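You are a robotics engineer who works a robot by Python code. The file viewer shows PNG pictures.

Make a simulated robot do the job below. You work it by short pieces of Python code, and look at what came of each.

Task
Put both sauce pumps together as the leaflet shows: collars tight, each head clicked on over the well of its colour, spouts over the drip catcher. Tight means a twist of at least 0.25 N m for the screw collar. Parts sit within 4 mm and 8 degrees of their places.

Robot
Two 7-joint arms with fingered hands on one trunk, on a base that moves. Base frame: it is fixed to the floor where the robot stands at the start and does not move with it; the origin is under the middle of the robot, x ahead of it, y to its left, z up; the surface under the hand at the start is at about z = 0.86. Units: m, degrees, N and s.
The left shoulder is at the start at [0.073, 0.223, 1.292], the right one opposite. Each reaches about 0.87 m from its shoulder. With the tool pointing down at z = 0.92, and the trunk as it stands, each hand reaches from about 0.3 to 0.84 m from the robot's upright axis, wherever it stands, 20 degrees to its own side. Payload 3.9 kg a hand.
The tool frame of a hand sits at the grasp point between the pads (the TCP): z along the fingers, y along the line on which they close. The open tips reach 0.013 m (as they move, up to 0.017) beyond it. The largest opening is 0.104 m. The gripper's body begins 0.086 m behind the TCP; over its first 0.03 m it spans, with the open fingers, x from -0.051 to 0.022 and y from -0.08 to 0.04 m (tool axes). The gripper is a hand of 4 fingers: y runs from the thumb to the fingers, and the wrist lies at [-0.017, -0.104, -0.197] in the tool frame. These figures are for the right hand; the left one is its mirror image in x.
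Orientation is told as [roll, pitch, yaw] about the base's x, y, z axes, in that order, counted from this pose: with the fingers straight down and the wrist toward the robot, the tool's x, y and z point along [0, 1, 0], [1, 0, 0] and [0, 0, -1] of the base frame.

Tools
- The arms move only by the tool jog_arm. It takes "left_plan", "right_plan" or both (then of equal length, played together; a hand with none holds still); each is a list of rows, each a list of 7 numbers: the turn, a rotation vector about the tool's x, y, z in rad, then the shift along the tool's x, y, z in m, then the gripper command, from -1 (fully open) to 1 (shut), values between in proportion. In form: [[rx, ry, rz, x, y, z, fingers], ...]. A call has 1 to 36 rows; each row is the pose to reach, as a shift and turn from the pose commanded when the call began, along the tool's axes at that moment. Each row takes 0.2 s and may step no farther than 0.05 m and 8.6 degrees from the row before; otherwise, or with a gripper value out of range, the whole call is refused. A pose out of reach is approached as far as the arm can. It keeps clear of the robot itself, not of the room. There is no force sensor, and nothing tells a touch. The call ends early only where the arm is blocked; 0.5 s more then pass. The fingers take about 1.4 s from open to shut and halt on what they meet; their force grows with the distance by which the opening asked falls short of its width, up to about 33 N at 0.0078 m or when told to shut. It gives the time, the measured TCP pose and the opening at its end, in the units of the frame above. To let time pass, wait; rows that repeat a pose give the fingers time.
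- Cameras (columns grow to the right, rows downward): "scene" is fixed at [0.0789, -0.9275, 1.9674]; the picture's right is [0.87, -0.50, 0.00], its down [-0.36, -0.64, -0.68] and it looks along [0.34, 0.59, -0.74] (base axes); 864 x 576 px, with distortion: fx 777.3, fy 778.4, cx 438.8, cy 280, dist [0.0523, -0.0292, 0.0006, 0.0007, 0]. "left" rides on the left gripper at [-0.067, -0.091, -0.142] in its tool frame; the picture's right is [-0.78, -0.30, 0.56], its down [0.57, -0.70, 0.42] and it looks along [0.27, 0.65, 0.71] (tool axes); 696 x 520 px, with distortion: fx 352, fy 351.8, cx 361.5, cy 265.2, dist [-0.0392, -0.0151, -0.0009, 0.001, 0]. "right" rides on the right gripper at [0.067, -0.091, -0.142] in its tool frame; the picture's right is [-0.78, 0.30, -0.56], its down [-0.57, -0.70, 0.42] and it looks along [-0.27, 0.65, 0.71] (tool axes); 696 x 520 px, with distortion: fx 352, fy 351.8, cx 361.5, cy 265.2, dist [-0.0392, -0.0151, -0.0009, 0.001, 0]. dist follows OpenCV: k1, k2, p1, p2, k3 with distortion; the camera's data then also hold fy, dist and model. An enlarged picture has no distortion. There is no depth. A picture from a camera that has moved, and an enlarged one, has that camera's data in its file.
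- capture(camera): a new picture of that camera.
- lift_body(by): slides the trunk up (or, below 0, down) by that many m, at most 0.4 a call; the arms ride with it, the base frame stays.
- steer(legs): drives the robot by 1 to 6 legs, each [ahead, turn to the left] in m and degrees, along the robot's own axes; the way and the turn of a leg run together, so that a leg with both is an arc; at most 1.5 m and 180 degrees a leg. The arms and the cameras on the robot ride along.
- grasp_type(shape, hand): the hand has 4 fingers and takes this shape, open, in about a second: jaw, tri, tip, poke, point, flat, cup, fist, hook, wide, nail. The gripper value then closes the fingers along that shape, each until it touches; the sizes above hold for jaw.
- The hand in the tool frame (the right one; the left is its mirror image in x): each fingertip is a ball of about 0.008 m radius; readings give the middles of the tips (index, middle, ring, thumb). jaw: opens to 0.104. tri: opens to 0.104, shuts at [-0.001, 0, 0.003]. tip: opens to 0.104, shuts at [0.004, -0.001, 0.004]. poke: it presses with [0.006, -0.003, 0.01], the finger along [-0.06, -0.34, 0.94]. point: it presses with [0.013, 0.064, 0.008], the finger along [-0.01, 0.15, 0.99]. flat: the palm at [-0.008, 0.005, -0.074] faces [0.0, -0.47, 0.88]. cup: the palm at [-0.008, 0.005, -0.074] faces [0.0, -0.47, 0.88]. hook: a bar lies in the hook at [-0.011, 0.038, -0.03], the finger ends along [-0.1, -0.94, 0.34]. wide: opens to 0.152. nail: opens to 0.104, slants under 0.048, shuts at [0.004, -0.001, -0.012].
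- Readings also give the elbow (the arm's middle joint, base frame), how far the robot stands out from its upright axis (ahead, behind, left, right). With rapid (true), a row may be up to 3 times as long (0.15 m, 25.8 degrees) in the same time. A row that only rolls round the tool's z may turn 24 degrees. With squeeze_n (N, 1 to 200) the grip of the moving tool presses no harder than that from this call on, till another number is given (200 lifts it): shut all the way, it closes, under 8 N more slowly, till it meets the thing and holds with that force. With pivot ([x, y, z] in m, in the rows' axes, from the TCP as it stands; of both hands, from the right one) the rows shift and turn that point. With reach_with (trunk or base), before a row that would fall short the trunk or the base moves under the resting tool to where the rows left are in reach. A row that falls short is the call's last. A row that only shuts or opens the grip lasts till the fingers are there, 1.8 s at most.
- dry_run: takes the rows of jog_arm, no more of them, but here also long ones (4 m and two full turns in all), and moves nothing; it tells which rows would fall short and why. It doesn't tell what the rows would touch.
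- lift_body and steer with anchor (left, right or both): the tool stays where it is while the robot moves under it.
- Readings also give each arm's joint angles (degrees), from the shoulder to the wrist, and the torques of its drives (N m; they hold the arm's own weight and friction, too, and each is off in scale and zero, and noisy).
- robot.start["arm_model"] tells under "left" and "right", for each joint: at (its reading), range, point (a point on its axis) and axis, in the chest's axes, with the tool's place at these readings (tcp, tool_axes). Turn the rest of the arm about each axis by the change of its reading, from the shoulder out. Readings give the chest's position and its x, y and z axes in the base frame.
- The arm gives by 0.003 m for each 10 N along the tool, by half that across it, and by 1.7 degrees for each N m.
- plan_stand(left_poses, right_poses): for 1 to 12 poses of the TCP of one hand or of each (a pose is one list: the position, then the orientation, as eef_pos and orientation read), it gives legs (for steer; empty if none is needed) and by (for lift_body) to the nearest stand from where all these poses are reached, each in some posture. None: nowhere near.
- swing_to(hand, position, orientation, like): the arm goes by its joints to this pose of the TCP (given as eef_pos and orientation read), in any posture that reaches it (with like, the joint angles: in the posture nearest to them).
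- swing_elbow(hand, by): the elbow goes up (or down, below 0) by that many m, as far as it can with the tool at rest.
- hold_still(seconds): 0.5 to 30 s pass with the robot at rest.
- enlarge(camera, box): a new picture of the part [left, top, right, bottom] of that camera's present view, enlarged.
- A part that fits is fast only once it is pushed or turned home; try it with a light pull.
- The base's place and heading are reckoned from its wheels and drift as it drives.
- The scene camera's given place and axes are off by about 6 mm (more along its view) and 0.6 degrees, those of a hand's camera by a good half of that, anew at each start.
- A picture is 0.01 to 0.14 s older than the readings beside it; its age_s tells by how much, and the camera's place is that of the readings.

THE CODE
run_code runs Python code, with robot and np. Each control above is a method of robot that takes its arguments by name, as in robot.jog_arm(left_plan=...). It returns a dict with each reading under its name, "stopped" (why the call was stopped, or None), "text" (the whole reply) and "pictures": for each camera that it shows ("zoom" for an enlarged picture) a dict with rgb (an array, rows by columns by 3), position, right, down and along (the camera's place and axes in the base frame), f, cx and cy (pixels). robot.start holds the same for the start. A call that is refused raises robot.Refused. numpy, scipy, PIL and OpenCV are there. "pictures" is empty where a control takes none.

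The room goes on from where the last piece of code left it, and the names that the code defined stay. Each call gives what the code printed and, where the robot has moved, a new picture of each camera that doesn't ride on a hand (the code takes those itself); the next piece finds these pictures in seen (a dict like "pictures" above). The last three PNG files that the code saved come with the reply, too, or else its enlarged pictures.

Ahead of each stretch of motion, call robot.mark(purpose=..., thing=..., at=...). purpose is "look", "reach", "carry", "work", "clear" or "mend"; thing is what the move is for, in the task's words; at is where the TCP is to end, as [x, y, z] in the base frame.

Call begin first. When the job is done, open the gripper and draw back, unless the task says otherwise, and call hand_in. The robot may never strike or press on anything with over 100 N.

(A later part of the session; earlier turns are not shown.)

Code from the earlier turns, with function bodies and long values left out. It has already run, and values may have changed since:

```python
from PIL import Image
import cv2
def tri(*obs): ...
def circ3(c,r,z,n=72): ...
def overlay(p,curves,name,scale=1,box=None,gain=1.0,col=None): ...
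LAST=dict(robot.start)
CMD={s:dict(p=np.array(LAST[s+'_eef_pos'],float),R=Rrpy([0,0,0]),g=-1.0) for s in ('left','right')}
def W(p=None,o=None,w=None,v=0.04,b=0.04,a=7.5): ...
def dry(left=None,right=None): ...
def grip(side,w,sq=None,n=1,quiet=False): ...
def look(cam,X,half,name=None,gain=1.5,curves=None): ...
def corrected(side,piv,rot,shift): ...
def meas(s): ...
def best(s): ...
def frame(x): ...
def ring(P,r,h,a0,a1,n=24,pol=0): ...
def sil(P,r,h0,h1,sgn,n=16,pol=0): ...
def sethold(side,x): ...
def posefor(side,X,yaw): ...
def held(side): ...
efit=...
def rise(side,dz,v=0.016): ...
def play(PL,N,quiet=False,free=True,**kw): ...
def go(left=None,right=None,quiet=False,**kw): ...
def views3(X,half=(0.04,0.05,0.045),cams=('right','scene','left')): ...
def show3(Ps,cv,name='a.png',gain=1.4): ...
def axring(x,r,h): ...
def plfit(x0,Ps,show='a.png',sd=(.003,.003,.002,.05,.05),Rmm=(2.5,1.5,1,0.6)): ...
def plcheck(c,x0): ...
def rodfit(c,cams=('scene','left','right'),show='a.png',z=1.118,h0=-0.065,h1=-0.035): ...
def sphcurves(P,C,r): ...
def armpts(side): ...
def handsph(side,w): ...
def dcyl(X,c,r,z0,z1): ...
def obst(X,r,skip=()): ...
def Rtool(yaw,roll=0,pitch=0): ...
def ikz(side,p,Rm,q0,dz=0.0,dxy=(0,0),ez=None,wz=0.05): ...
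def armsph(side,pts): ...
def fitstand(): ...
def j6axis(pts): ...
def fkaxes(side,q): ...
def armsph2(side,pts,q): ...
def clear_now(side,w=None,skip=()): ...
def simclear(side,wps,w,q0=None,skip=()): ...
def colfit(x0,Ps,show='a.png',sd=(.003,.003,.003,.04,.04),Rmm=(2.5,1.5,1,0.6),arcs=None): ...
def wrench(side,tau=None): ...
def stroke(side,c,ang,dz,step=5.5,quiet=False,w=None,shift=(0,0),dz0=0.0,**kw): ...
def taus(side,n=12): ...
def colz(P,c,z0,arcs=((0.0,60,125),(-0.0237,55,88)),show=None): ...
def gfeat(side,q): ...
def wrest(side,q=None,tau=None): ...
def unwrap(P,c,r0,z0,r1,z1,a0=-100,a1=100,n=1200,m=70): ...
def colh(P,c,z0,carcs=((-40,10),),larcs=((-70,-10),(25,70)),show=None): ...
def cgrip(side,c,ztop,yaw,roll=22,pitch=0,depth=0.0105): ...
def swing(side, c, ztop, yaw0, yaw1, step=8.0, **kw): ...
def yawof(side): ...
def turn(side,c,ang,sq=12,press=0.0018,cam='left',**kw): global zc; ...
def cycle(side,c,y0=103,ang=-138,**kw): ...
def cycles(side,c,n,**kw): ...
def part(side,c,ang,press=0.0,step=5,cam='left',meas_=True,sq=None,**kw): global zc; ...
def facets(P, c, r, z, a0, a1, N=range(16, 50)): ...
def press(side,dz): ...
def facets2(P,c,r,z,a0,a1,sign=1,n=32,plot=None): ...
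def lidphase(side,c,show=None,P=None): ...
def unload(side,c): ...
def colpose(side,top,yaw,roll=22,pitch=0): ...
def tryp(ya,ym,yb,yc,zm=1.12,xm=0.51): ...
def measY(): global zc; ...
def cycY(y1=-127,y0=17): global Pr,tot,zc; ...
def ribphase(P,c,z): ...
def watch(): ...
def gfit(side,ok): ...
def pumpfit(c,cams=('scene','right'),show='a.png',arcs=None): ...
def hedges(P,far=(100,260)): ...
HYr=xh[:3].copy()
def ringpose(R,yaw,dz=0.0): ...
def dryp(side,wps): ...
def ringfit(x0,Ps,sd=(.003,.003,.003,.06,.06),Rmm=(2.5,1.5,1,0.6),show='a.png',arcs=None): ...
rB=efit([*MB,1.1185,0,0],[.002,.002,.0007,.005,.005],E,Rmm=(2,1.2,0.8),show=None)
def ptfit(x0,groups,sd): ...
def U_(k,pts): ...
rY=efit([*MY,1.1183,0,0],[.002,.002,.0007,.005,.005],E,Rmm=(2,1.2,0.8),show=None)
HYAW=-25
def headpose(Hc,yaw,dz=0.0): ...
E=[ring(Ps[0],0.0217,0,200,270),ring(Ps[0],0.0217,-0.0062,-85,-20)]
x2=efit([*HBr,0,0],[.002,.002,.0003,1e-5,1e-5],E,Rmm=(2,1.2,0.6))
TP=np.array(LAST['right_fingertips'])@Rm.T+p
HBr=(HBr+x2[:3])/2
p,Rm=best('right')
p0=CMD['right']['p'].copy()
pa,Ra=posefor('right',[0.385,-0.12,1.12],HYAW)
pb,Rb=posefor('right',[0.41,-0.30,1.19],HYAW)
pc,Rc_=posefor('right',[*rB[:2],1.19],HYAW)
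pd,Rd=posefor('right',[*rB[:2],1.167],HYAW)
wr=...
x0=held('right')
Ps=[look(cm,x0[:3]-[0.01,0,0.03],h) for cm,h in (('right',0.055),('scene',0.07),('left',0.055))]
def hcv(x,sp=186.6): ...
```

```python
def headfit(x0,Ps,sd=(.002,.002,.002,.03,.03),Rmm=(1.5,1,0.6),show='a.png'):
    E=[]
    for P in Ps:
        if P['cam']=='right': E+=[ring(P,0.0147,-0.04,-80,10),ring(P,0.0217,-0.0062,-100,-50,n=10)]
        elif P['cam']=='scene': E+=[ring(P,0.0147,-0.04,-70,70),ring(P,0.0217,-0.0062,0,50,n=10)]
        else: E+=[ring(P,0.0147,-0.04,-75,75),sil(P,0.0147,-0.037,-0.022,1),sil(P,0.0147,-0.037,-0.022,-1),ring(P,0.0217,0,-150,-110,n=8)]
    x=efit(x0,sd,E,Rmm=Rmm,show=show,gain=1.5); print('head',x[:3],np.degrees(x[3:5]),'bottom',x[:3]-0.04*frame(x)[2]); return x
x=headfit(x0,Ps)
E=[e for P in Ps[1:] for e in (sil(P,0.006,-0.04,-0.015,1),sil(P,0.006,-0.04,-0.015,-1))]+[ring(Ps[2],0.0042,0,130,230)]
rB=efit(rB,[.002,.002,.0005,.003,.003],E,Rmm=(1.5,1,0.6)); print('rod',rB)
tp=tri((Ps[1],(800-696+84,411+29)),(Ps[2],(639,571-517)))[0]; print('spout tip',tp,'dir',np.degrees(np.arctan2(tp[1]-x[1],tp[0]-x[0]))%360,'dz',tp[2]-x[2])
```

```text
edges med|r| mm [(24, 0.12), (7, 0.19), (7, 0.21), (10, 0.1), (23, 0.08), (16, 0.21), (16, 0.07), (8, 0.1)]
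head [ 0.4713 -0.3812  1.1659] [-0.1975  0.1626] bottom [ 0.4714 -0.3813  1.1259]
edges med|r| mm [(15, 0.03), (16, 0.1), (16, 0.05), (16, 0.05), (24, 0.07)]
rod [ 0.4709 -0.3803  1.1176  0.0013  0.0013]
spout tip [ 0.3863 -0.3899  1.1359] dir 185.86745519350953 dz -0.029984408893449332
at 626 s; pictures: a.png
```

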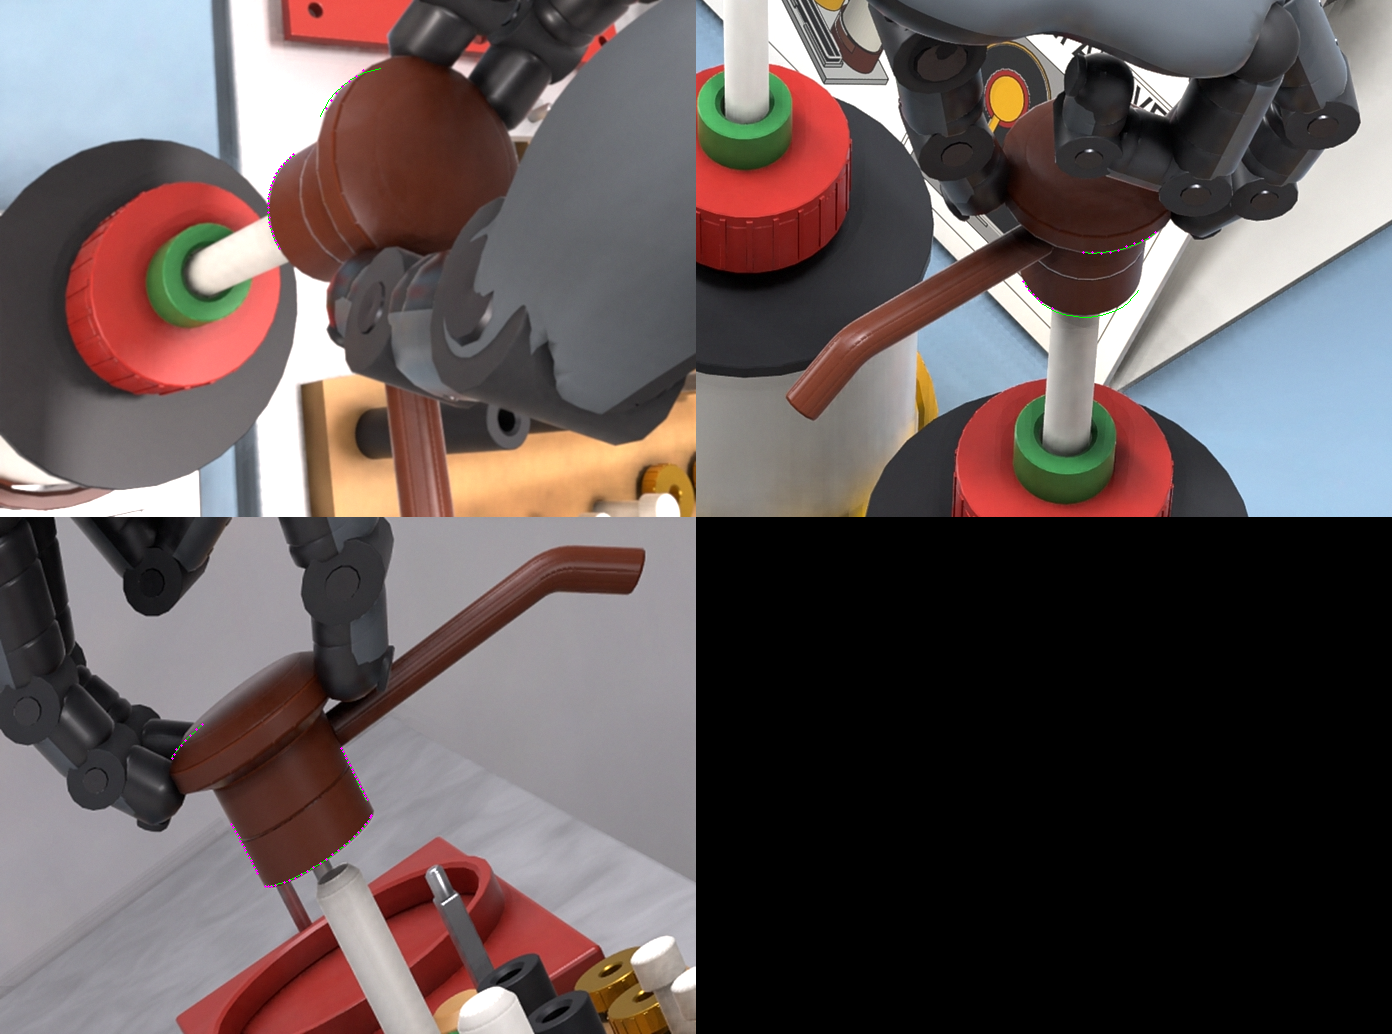

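```python
p,Rm=corrected('right',x[:3],np.array([0,0,np.radians(0.6)]),np.array([-0.0004,0.0008,0]))
go(right=[W(p+[0,0,-0.004],Rm,v=0.003,b=0.001),W(p+[0,0,-0.017],Rm,v=0.0035)],squeeze_n=24); w=wrest('right'); TIP0=np.array(LAST['right_fingertips'])
def headz(c,z0,show='a.png'):
    P=look('left',[c[0],c[1],z0-0.04],0.055); E=[ring(P,0.0147,-0.04,-75,75),sil(P,0.0147,-0.037,-0.022,1),sil(P,0.0147,-0.037,-0.022,-1)]
    x=efit([c[0],c[1],z0,0,0],[.002,1e-5,.004,.03,1e-5],E,Rmm=(3,2,1.2,0.6),show=show,gain=1.6); print('rim top',x[:3],'tilt',np.degrees(x[3]),'rod in socket mm',round((1.118-(x[2]-0.04))*1e3,1)); return x,P
xz,P=headz(rB,x[2]-0.017)
```

```text
right pos [ 0.4713 -0.3802  1.1514] o [  0.2   0.  -24.5] w 0.0323 err mm [ 0.1 -0.7  0.2] deg [ 0.  -0.1 -0.1]
   q [44.8, 61.4, -59.7, 116.8, 31.8, -77.4, 82.8] elbow [0.0961, -0.573, 1.3581] tau [12.15, 6.11, 7.16, 4.03, -0.97, -0.07, 0.05]
t 628.2 chest z 1.438 stopped None
hand exerts F [-0.4  0.2 -2.7] M [-0.03 -0.01 -0.09] sd [1.07 0.62 0.74 0.13 0.13 0.08] res [-1.37 -0.25 -1.29 -0.26  0.42 -0.15  0.03]
edges med|r| mm [(24, 0.06), (16, 0.16), (16, 0.15)]
rim top [ 0.4706 -0.3803  1.1511] tilt 0.3244718023537213 rod in socket mm 6.9
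at 628 s; pictures: scene, a.png
```

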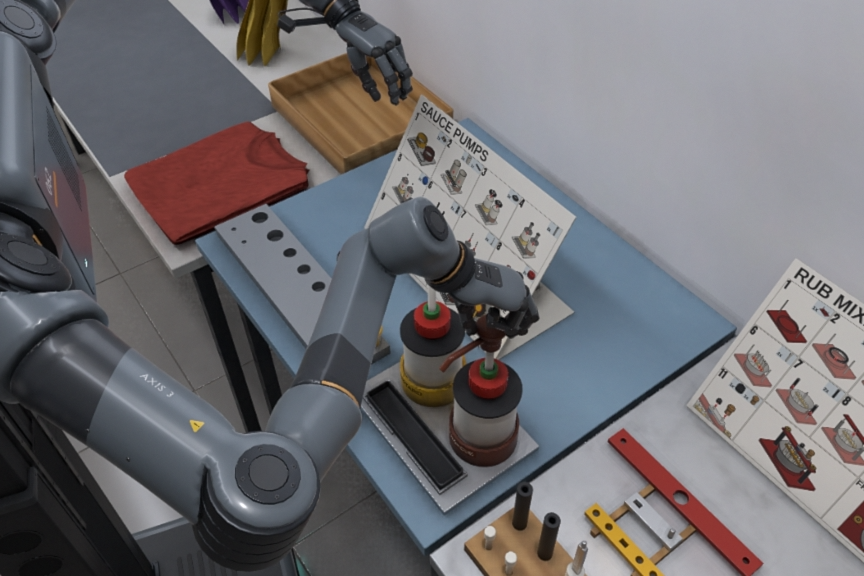

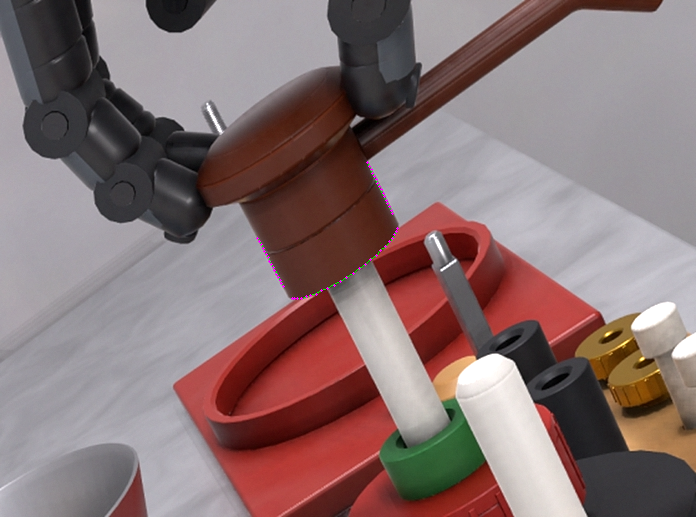

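```python
for i in range(3):
    w=press('right',0.0035); z0=xz[2]; xz,P=headz(rB,meas('right')[0][2]-0.0003)
    if xz[2]<1.1475 or w[2]<-24: break
```

```text
err mm [ 0.6 -0.2  2.5] deg [-0.07 -0.01 -0.05] tips [[0.0, 0.0, 0.0], [0.0, 0.0, 0.0], [0.0, 0.0, 0.0]]
hand exerts F [-1.2  0.4 -4.9] M [0.04 0.01 0.  ] sd [1.08 0.62 0.75 0.13 0.13 0.09] res [-3.   -0.55 -2.36 -0.25  0.97 -0.15 -0.05]
edges med|r| mm [(24, 0.1), (16, 0.18), (16, 0.16)]
rim top [ 0.4709 -0.3803  1.1492] tilt 0.4853066684404242 rod in socket mm 8.8
err mm [ 0.3 -0.5  4.5] deg [ 0.03 -0.28 -0.05] tips [[0.0, 0.0, 0.0], [0.0, 0.0, 0.0], [0.0, 0.0, 0.0]]
hand exerts F [-0.4  0.5 -8.9] M [-0.   -0.02 -0.07] sd [1.08 0.62 0.76 0.13 0.13 0.09] res [-4.5  -0.83 -3.93 -0.85  1.36 -0.22 -0.03]
edges med|r| mm [(23, 0.05), (16, 0.17), (16, 0.16)]
rim top [ 0.471  -0.3803  1.1478] tilt 0.30099576238050935 rod in socket mm 10.2
err mm [-0.2 -1.1  4.5] deg [-0.06 -0.24 -0.25] tips [[0.0, 0.0, 0.0], [0.0, 0.0, 0.0], [0.0, 0.0, 0.0]]
hand exerts F [ 0.4  0.2 -7.7] M [-0.02  0.04 -0.02] sd [1.08 0.62 0.76 0.13 0.13 0.09] res [-3.47 -0.94 -3.23 -1.09  1.12 -0.17 -0.07]
edges med|r| mm [(22, 0.08), (16, 0.13), (15, 0.17)]
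rim top [ 0.4706 -0.3803  1.1432] tilt -0.11165990921998054 rod in socket mm 14.8
at 631 s; pictures: scene, a.png
```

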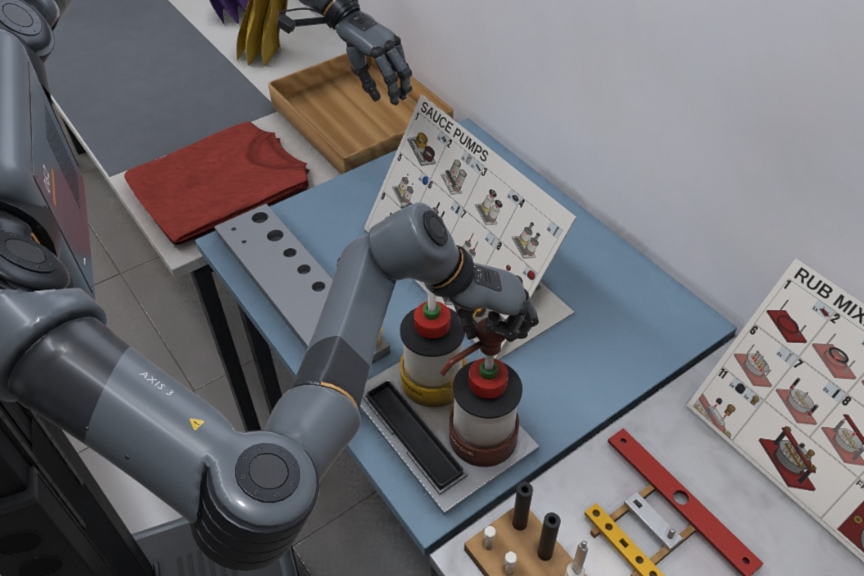

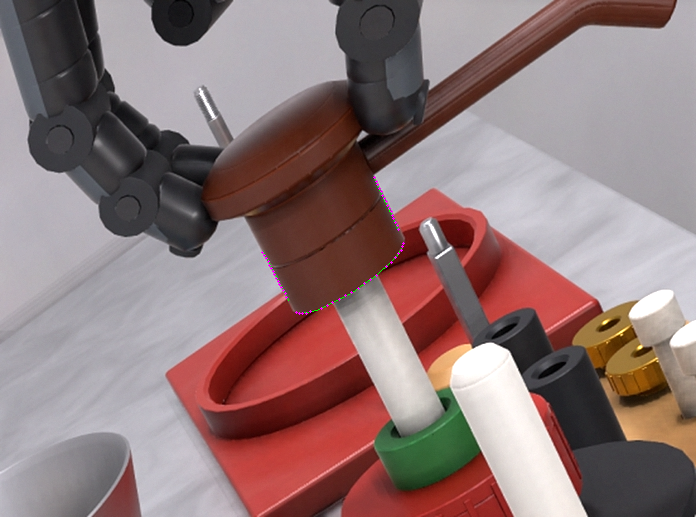

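```python
w=press('right',0.0035); xz,P=headz(rB,meas('right')[0][2]-0.001)
```

```text
err mm [0.2 0.5 6.1] deg [ 0.04 -0.5  -0.05] tips [[0.0, 0.0, 0.0], [0.0, 0.0, 0.0], [1.2, 0.4, 1.0]]
hand exerts F [  0.7   0.8 -12.2] M [-0.    0.06 -0.03] sd [1.09 0.62 0.76 0.13 0.13 0.09] res [-5.48 -1.61 -5.12 -1.53  1.85 -0.14 -0.08]
edges med|r| mm [(23, 0.03), (16, 0.12), (15, 0.24)]
rim top [ 0.4711 -0.3803  1.1429] tilt -0.0636496153095412 rod in socket mm 15.1
at 632 s; pictures: scene, a.png
```

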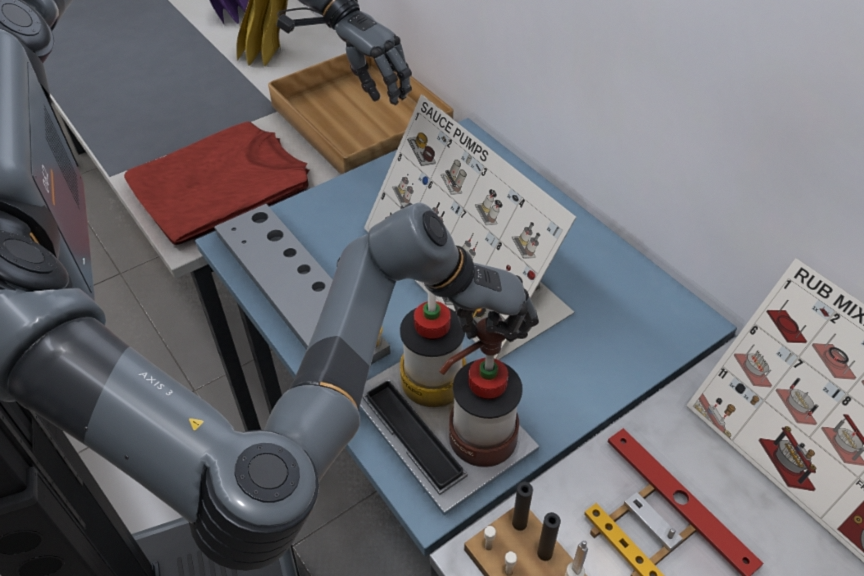

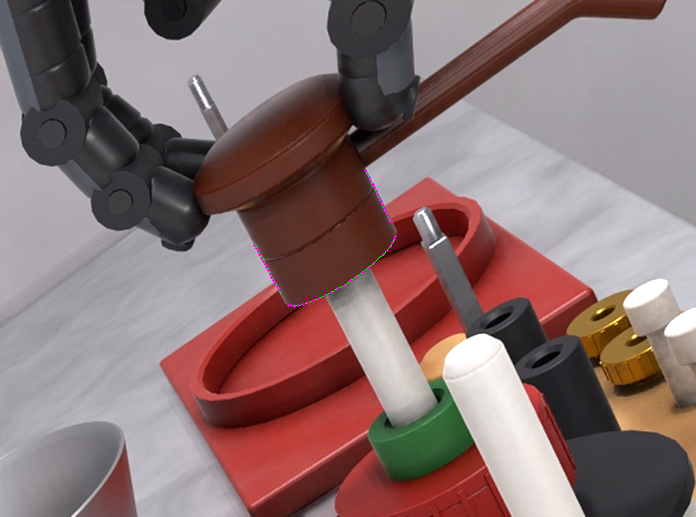

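```python
robot.mark(purpose='work',thing='brown head',at=list(map(float,meas('right')[0])))
play({'right':[(CMD['right']['p']-[0,0,0.004*u],CMD['right']['R'],CMD['right']['g']) for u in (0.35,0.7,1)]},3,True,free=False,squeeze_n=30)
print('err',(meas('right')[0]-CMD['right']['p'])*1e3,np.round((np.array(LAST['right_fingertips'])-TIP0)[[0,1,3]]*1e3,1).tolist()); wrest('right'); xz,P0_=headz(rB,1.143)
```

```text
err [-0.1262  0.272   9.9416] [[0.0, 0.0, 0.0], [0.0, 0.0, 0.0], [0.0, 0.0, 0.5]]
hand exerts F [  1.5   0.3 -16.8] M [ 0.02  0.04 -0.02] sd [1.09 0.62 0.76 0.13 0.13 0.09] res [-8.31 -1.9  -6.69 -2.37  2.35 -0.25 -0.11]
edges med|r| mm [(24, 0.07), (16, 0.14), (15, 0.19)]
rim top [ 0.4708 -0.3803  1.1429] tilt 0.026313813920951837 rod in socket mm 15.1
at 633 s; pictures: scene, a.png
```

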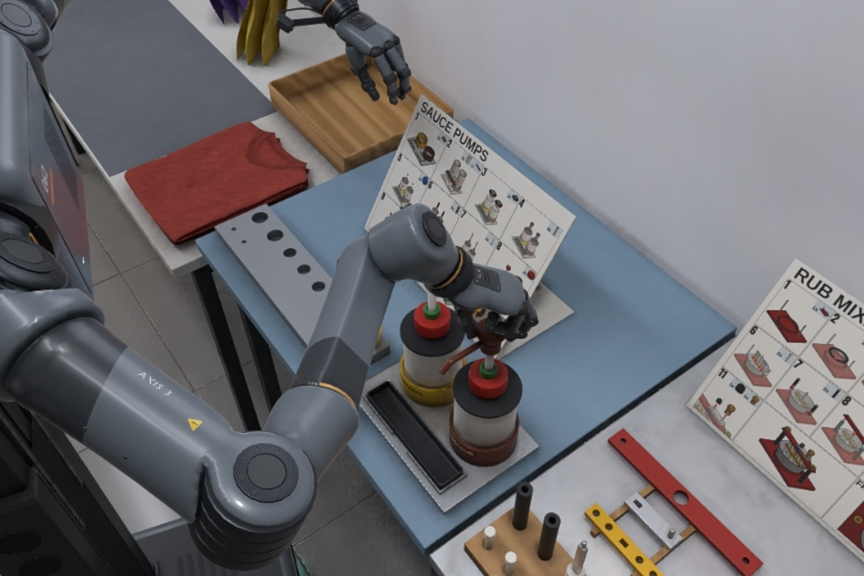

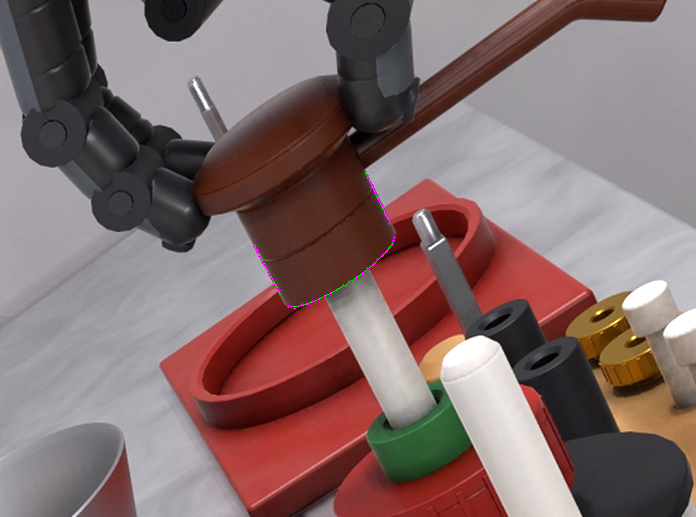

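```python
def rodtex(P,c,z0=1.062,z1=1.10,a=40):
    im=unwrap(P,c,0.006,z1,0.006,z0,-a,a,60,int(round((z1-z0)/0.0001))+1).astype(np.float32).mean(2); return cv2.GaussianBlur(im,(0,0),2)-cv2.GaussianBlur(im,(0,0),12)
def texshift(Pa,Pb,c,za=(1.072,1.092)):
    A=rodtex(Pa,c,*za)[:,8:-8]; B=rodtex(Pb,c,za[0]-0.003,za[1]+0.010); m=cv2.matchTemplate(B,A,cv2.TM_CCOEFF_NORMED); _,mx,_,(u,v)=cv2.minMaxLoc(m)
    return 'rod rose mm',round((100-v)*0.1,1),'corr',round(mx,2),'corr at no shift',round(float(m[100].max()),2)
Ra_=look('right',[*rB[:2],1.085],0.03); La_=look('left',[*rB[:2],1.085],0.03)
pz=CMD['right']['p'].copy()
go(right=[W(pz+[0,0,0.0097],v=0.004,b=0),W(pz+[0,0,0.016],v=0.003)],free=False); wrest('right')
xz,P=headz(rB,1.148,show='a.png')
Rb_=look('right',[*rB[:2],1.085],0.03); Lb_=look('left',[*rB[:2],1.085],0.03)
print(texshift(Ra_,Rb_,rB),texshift(La_,Lb_,rB))
show3([Ra_,Rb_],[],'b.png',gain=1.0)
```

```text
right pos [ 0.4707 -0.3797  1.1485] o [  0.2   0.1 -24.6] w 0.0305 err mm [-0.5 -0.2 -0.7] deg [ 0.1  0.  -0.2]
   q [44.5, 61.2, -60.4, 116.4, 31.2, -76.7, 83.2] elbow [0.0959, -0.5719, 1.3576] tau [14.24, 6.79, 8.8, 4.67, -1.37, 0.02, -0.01]
t 634.2 chest z 1.4418 stopped None
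hand exerts F [-1.2 -0.2  1.7] M [0.06 0.04 0.04] sd [1.07 0.62 0.76 0.13 0.13 0.08] res [ 0.75  0.44  0.39  0.3   0.01 -0.06 -0.03]
edges med|r| mm [(24, 0.09), (16, 0.15), (16, 0.15)]
rim top [ 0.4706 -0.3803  1.1472] tilt 0.07070852924776141 rod in socket mm 10.8
('rod rose mm', 3.5, 'corr', 0.97, 'corr at no shift', -0.05) ('rod rose mm', -1.3, 'corr', 0.8, 'corr at no shift', 0.78)
at 634 s; pictures: scene, a.png, b.png
```

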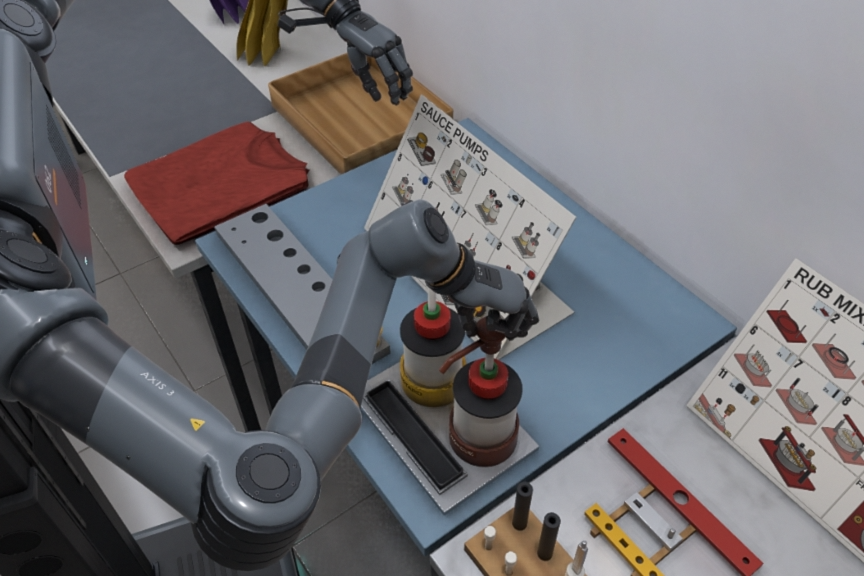

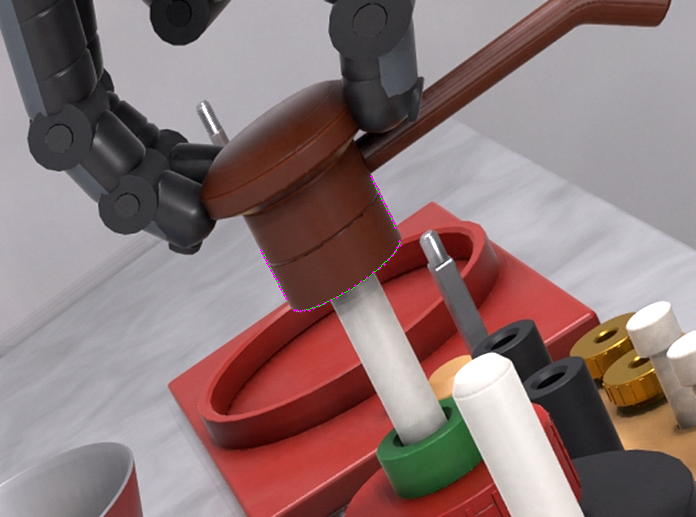

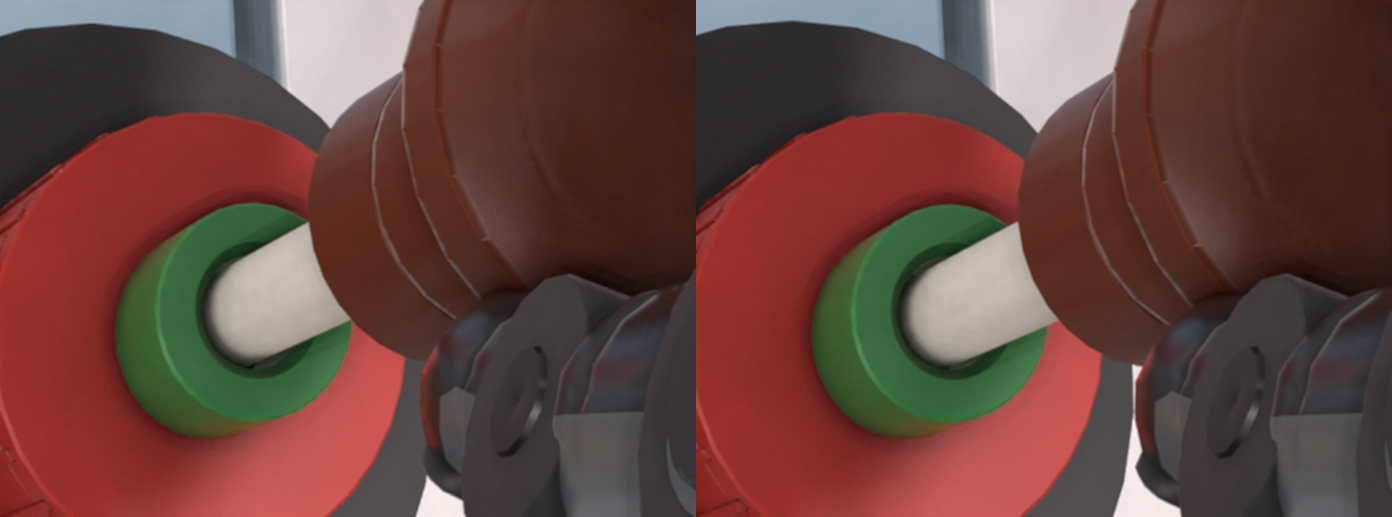

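```python
def rodtex(P,c,z0,z1,a=45):
    im=unwrap(P,c,0.006,z1,0.006,z0,-a,a,90,int(round((z1-z0)/0.0001))+1).astype(np.float32).mean(2); im=cv2.GaussianBlur(im,(0,0),2.0)
    v,u=np.mgrid[-1:1:im.shape[0]*1j,-1:1:im.shape[1]*1j]; A=np.stack([(u**i*v**j).ravel() for i in range(5) for j in range(4)],1); im=im-(A@np.linalg.lstsq(A,im.ravel(),rcond=None)[0]).reshape(im.shape); return im.astype(np.float32)
def texshift(Pa,Pb,c,z0,z1):
    A=rodtex(Pa,c,z0,z1); B=rodtex(Pb,c,z0,z1); out=[]
    for s in range(-20,80):
        a=A[max(s,0):len(A)+min(s,0)]; b=B[max(-s,0):len(B)+min(-s,0)]
        out.append(max(np.corrcoef(a[:,6:-6].ravel(),b[:,6+d:b.shape[1]-6+d].ravel())[0,1] for d in range(-5,6)))
    i=int(np.argmax(out)); print('rod rose mm',(i-20)*0.1,'corr',round(out[i],2),'at no shift',round(out[20],2)); return A,B
A,B=texshift(Ra_,Rb_,rB,1.058,1.074); C,D=texshift(La_,Lb_,rB,1.062,1.094)
im=np.zeros((330,400),np.float32)
for k,I in enumerate((A,B,C,D)): im[:len(I),k*100:k*100+90]=I/I.std()
Image.fromarray(np.clip(128+im*45,0,255).astype(np.uint8)).resize((1000,825)).save('a.png')
```

```text
rod rose mm 0.0 corr 0.89 at no shift 0.89
rod rose mm 0.30000000000000004 corr 0.59 at no shift 0.58
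at 634 s; pictures: a.png
```

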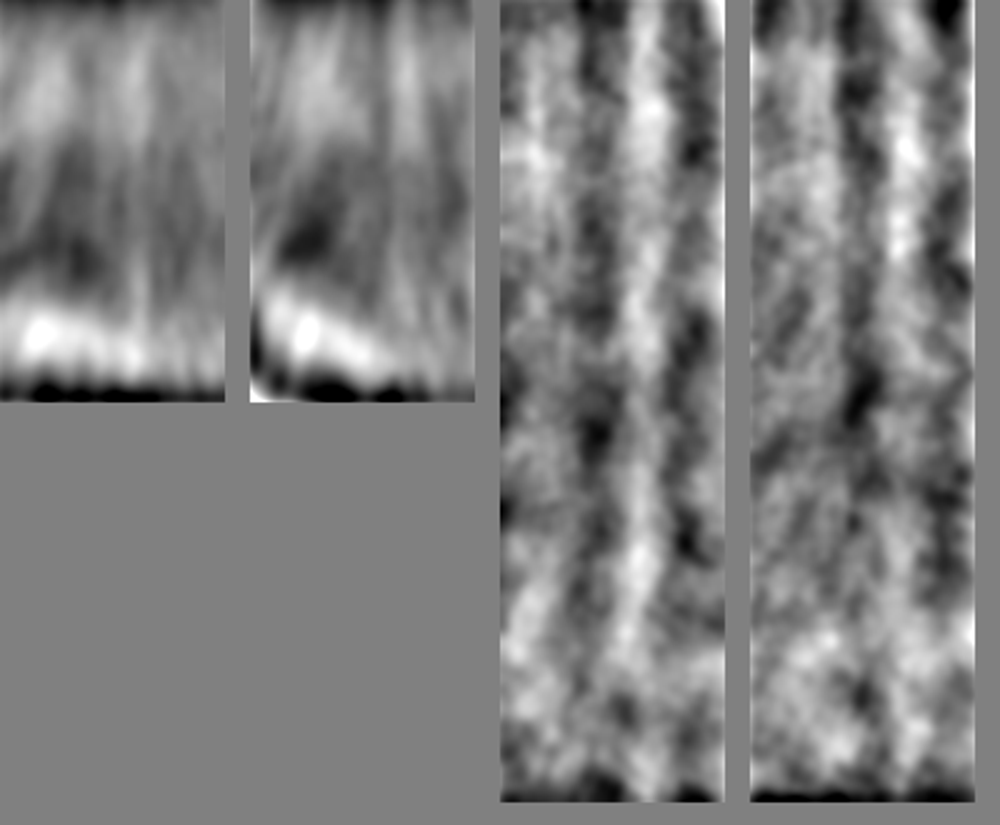

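```python
go(right=[W(CMD['right']['p']+[0,0,0.016],v=0.004)],free=False); wrest('right')
xz,P=headz(rB,1.163,show=None); overlay(P,[axring(rB,0.0042,0)],'a.png',gain=1.6)
```

```text
right pos [ 0.4713 -0.38    1.1641] o [  0.2   0.1 -24.6] w 0.0305 err mm [ 0.1 -0.5 -1.1] deg [ 0.1  0.  -0.2]
   q [45.5, 61.9, -59.0, 117.5, 33.0, -78.1, 82.4] elbow [0.0952, -0.5793, 1.362] tau [14.32, 6.13, 8.72, 3.96, -1.35, -0.01, 0.02]
t 635.7 chest z 1.4419 stopped None
hand exerts F [-0.3  0.   0.9] M [-0.01  0.1  -0.04] sd [1.06 0.63 0.73 0.13 0.13 0.08] res [ 0.78 -0.24  0.25 -0.21  0.04 -0.1  -0.  ]
edges med|r| mm [(24, 0.06), (16, 0.14), (16, 0.14)]
rim top [ 0.4706 -0.3803  1.1627] tilt 0.31497774601205075 rod in socket mm -4.7
at 636 s; pictures: scene, a.png
```

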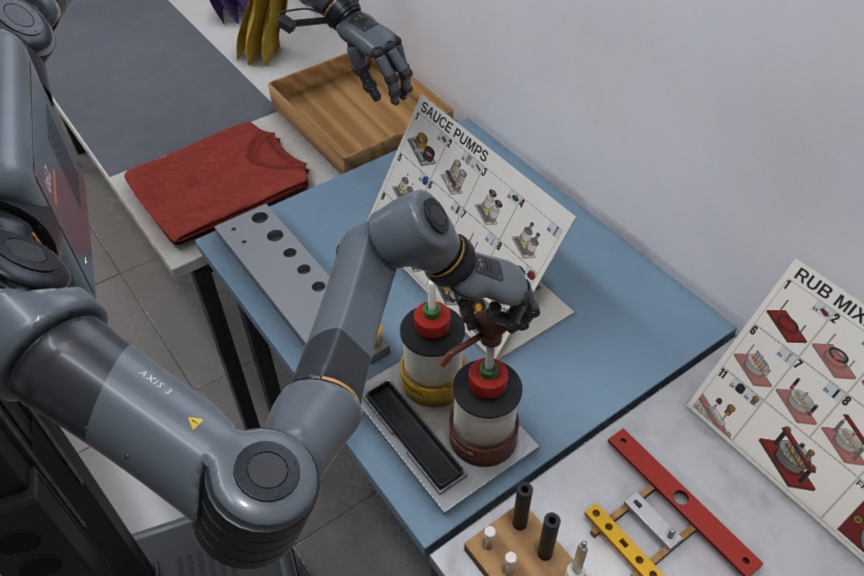

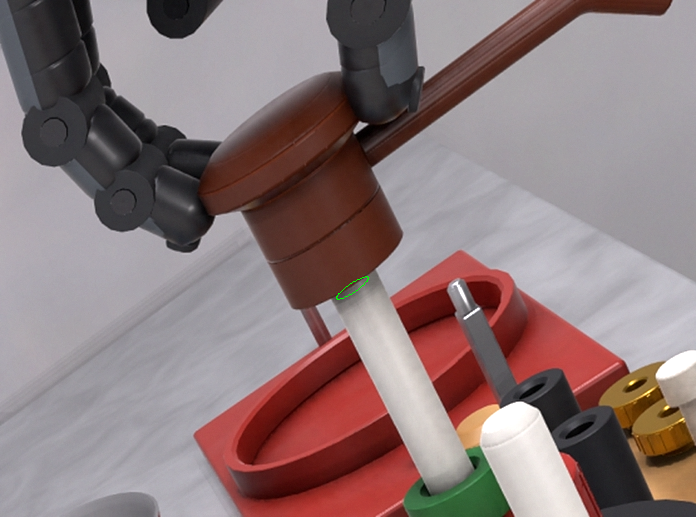

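```python
pz=CMD['right']['p'].copy()
go(right=[W(pz+[0,0,-0.016],v=0.006,b=0.002),W(pz+[0,0,-0.0235],v=0.003)],free=False); wrest('right'); xz,P=headz(rB,1.143,show=None)
robot.mark(purpose='clear',thing='brown head',at=list(map(float,CMD['right']['p']+[0,0,0.04])))
grip('right',0.058); 
x0=np.array([*rB[:2],1.143,0,0]); Ps=[look(cm,x0[:3]-[0.015,0,0.03],h) for cm,h in (('right',0.055),('scene',0.07),('left',0.06))]
x=headfit(x0,Ps,show=None); show3(Ps,hcv(x,186.5),'a.png',gain=1.6)
```

```text
right pos [ 0.4715 -0.3798  1.1443] o [  0.2  -0.2 -24.5] w 0.0306 err mm [ 0.3 -0.3  2.6] deg [-0.1 -0.2 -0.1]
   q [43.9, 60.6, -60.3, 115.8, 30.2, -76.4, 83.1] elbow [0.0962, -0.5743, 1.3521] tau [10.83, 6.17, 6.51, 4.14, -0.75, -0.09, 0.02]
t 637.3 chest z 1.4413 stopped None
hand exerts F [-0.7  0.  -4.2] M [ 0.01 -0.06 -0.05] sd [1.08 0.62 0.76 0.13 0.13 0.08] res [-2.68 -0.16 -1.9  -0.31  0.64 -0.17 -0.  ]
edges med|r| mm [(23, 0.08), (16, 0.14), (15, 0.18)]
rim top [ 0.4707 -0.3803  1.1431] tilt -0.003856169603886006 rod in socket mm 14.9
right pos [ 0.4715 -0.3804  1.1411] o [  0.2   0.1 -24.6] w 0.0569 err mm [ 0.3 -0.9 -0.6] deg [ 0.1  0.  -0.2]
   q [43.7, 60.5, -60.5, 115.7, 30.1, -76.3, 83.1] elbow [0.0962, -0.5743, 1.3521] tau [13.65, 5.82, 8.06, 4.35, -1.41, 0.11, 0.05]
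t 638.8 chest z 1.441 stopped None
   tips [[0.0103, 0.0354, 0.0039], [-0.0115, 0.0362, 0.0038], [-0.03, -0.0063, -0.0558], [0.0003, -0.0382, 0.0029]]
edges med|r| mm [(15, 0.11), (7, 0.22), (11, 0.29), (10, 0.1), (23, 0.1), (16, 0.16), (16, 0.17), (7, 0.09)]
head [ 0.4708 -0.3803  1.1434] [-0.4247  0.9326] bottom [ 0.471  -0.3809  1.1034]
at 639 s; pictures: scene, a.png
```

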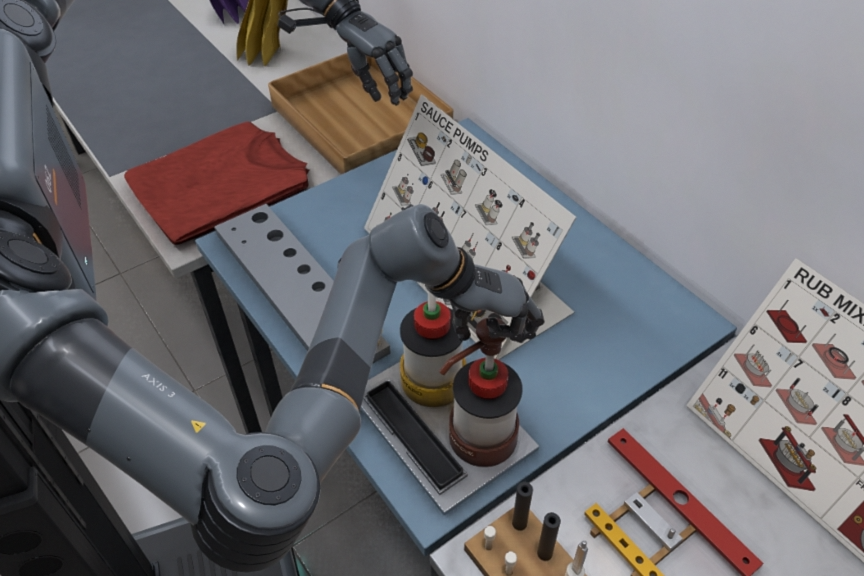

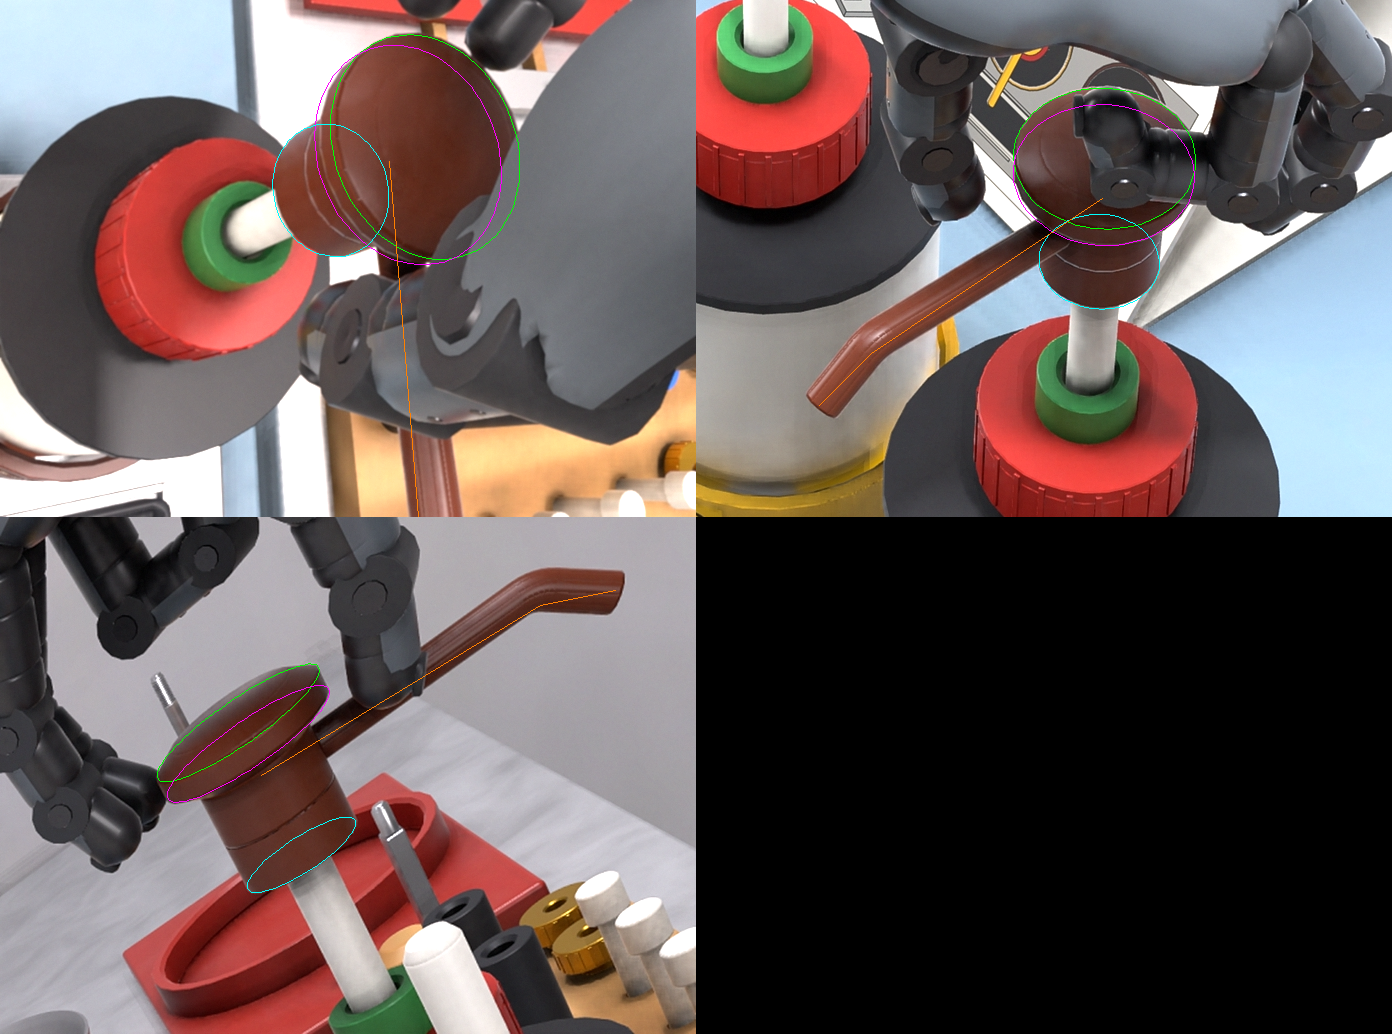

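```python
rise('right',0.052,0.014)
robot.mark(purpose='reach',thing='yellow head',at=list(map(float,headpose(HYr,HYAW))))
wr=[W([0.405,-0.15,1.185],[0,0,HYAW],w=0.054,v=0.04,b=0.06),W(headpose(HYr,HYAW,0.09),[0,0,HYAW],v=0.04,b=0.03),W(headpose(HYr,HYAW,0.028),v=0.012)]
q1=simclear('right',wr,0.056); dry(right=wr); go(right=wr)
Ps=[look('right',HYr-[0.01,0,0.01],0.055),look('scene',HYr-[0.02,0,0.0],0.07)]
E=[ring(Ps[0],0.0217,0,200,270),ring(Ps[0],0.0217,-0.0062,-85,-20)]
x2=efit([*HYr,0,0],[.002,.002,.0003,1e-5,1e-5],E,Rmm=(2,1.2,0.6)); print(x2[:3],HYr)
p,Rm=best('right'); TP=np.array(LAST['right_fingertips'])@Rm.T+p
show3(Ps,hcv(x2,187)+[circ3(t,0.008,0.9212) for t in TP[[0,1,3]]],'a.png',gain=1.2)
```

```text
hand (22, 'Yjar') arm (157, 'Yneck') ik 0.0 q end [ 47.  20. -92.  91.  11. -83. 114.] elbow [ 0.1708 -0.4082  1.2505]
16 rows: every row is in reach
right fingertips at the last pose, as now bent (base frame): [[0.432, -0.136, 0.948], [0.423, -0.155, 0.948], [0.376, -0.154, 1.006], [0.361, -0.113, 0.949]]
right pos [ 0.3953 -0.1266  0.9519] o [  0.2   0.  -25.2] w 0.0544 err mm [-0.   0.2 -1.1] deg [ 0.2 -0.1 -0.2]
   q [46.7, 19.6, -92.0, 90.5, 10.8, -83.0, 114.2] elbow [0.1668, -0.4104, 1.2516] tau [11.86, -0.5, 6.36, 6.47, -1.39, -0.27, 0.07]
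t 643.9 chest z 1.4397 stopped None
edges med|r| mm [(24, 0.1), (24, 0.18)]
[ 0.395  -0.1276  0.923 ] [ 0.3951 -0.1273  0.923 ]
at 644 s; pictures: scene, a.png
```

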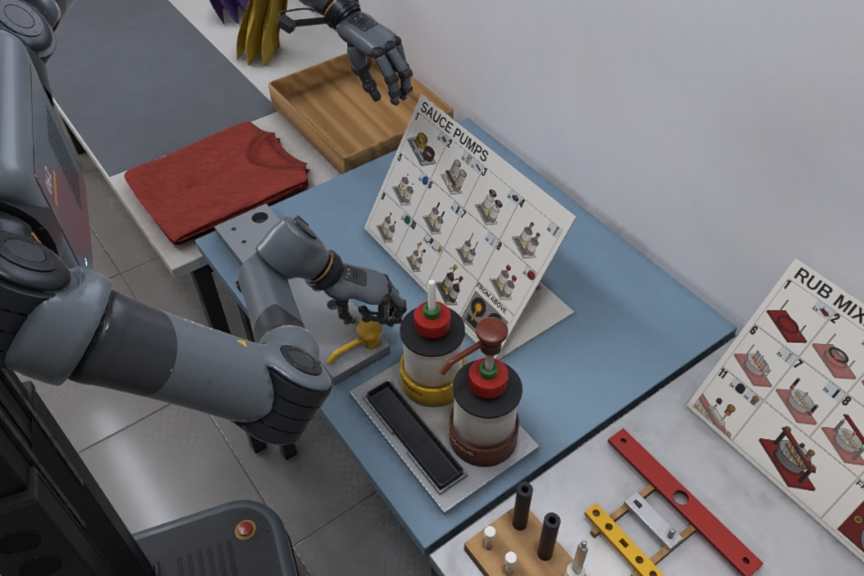

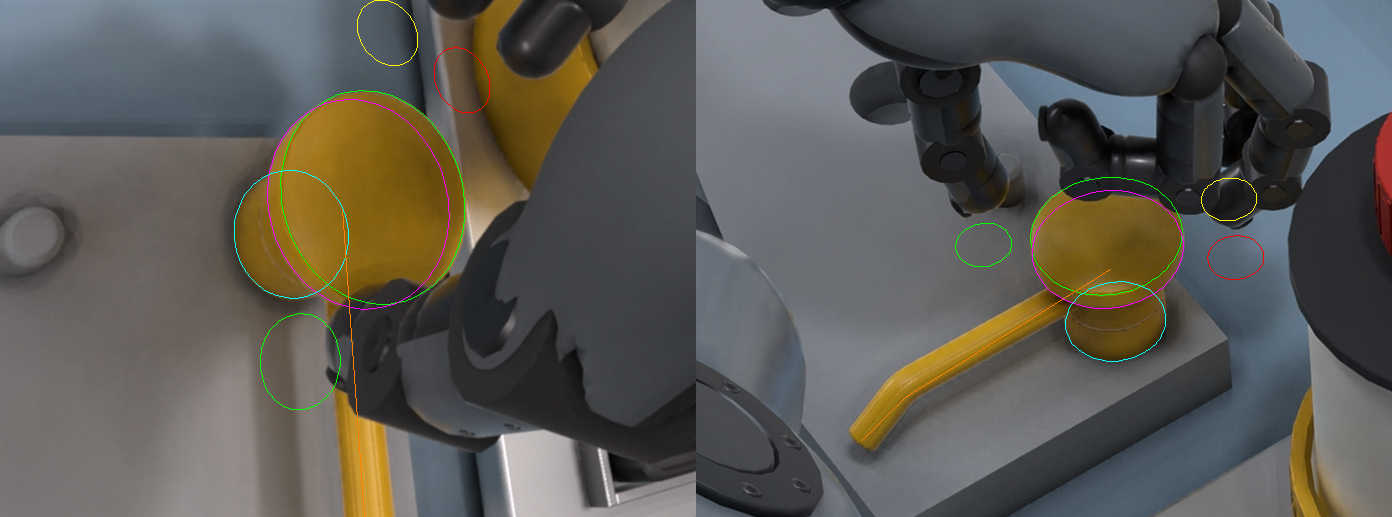

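```python
HYr=(HYr+x2[:3])/2
go(right=[W(headpose(HYr,HYAW,0.0003),v=0.007)]); clear_now('right')
p,Rm=best('right'); d=Rm.T@(HYr-p)*1e3; print('rim top in tool mm',d); assert np.abs(d[:2]).max()<3 and -1<d[2]<3
grip('right',0.0,14); sethold('right',np.r_[HYr,0,0]); assert 0.031<LAST['right_width']<0.04
robot.mark(purpose='carry',thing='yellow head',at=[float(rY[0]),float(rY[1]),1.144])
p0=CMD['right']['p'].copy(); pa,Ra=posefor('right',[0.40,-0.135,1.19],HYAW); pc,Rc_=posefor('right',[*rY[:2],1.19],HYAW); pd,Rd=posefor('right',[*rY[:2],1.167],HYAW)
wr=[W(p0+[0,0,0.03],v=0.008,b=0.003),W(pa,Ra,v=0.035,b=0.05),W(pc,Rc_,v=0.03,b=0.012),W(pd,Rd,v=0.007)]
simclear('right',wr,0.036); go(right=wr)
x0=held('right'); print(x0); Ps=[look(cm,x0[:3]-[0.015,0,0.03],h) for cm,h in (('right',0.055),('scene',0.07),('left',0.06))]
x=headfit(x0,Ps,show=None); show3(Ps,hcv(x,186.5)+[axring(rY,0.0042,0)],'a.png',gain=1.3)
```

```text
right pos [ 0.3955 -0.1267  0.9238] o [  0.2   0.  -25.2] w 0.0544 err mm [ 0.3  0.2 -1.5] deg [ 0.2 -0.1 -0.2]
   q [45.9, 17.7, -94.3, 85.5, 10.0, -79.4, 116.0] elbow [0.1637, -0.3984, 1.2461] tau [11.75, -1.2, 5.67, 5.62, -1.35, -0.26, 0.08]
t 645.4 chest z 1.4394 stopped None
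clear hand 22 ('Yjar', 12) arm 145 ('Yneck', 0)
rim top in tool mm [-0.4416 -0.5605  1.3604]
right pos [ 0.3953 -0.1267  0.9238] o [  0.2   0.  -25. ] w 0.0362 err mm [ 0.1  0.2 -1.5] deg [ 0.2 -0.1  0. ]
   q [45.9, 17.7, -94.3, 85.5, 10.0, -79.4, 116.0] elbow [0.1637, -0.3984, 1.2461] tau [12.33, -1.08, 6.16, 5.8, -1.32, -0.36, 0.01]
t 646.9 chest z 1.4394 stopped None
   tips [[0.0091, 0.0243, 0.0038], [-0.0116, 0.025, 0.0041], [-0.0303, -0.0073, -0.0592], [-0.0003, -0.0279, 0.0027]]
in hand [-0.3239 -0.3044  0.9808] [ 0.0028 -0.0002 -1.    ]
hand (26, 'Yjar') arm (147, 'Yneck') ik 0.0 q end [ 54.  43. -67. 117.  29. -94.  94.] elbow [ 0.1683 -0.5098  1.3338]
right pos [ 0.4548 -0.243   1.1682] o [  0.2   0.1 -25.2] w 0.0356 err mm [-0.2 -0.6  0.2] deg [ 0.1  0.1 -0.2]
   q [53.5, 43.5, -66.7, 117.4, 28.6, -94.4, 94.0] elbow [0.1629, -0.5122, 1.3328] tau [14.35, 3.04, 7.9, 5.14, -1.55, -0.01, 0.06]
t 650.8 chest z 1.4401 stopped None
[ 0.4544 -0.2433  1.1673 -0.0008  0.0003]
edges med|r| mm [(24, 0.05), (4, 0.25), (10, 0.3), (10, 0.08), (21, 0.1), (15, 0.24), (11, 0.1), (5, 0.14)]
head [ 0.4546 -0.2433  1.1672] [-0.6909  0.9649] bottom [ 0.4551 -0.244   1.1273]
at 651 s; pictures: scene, a.png
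```

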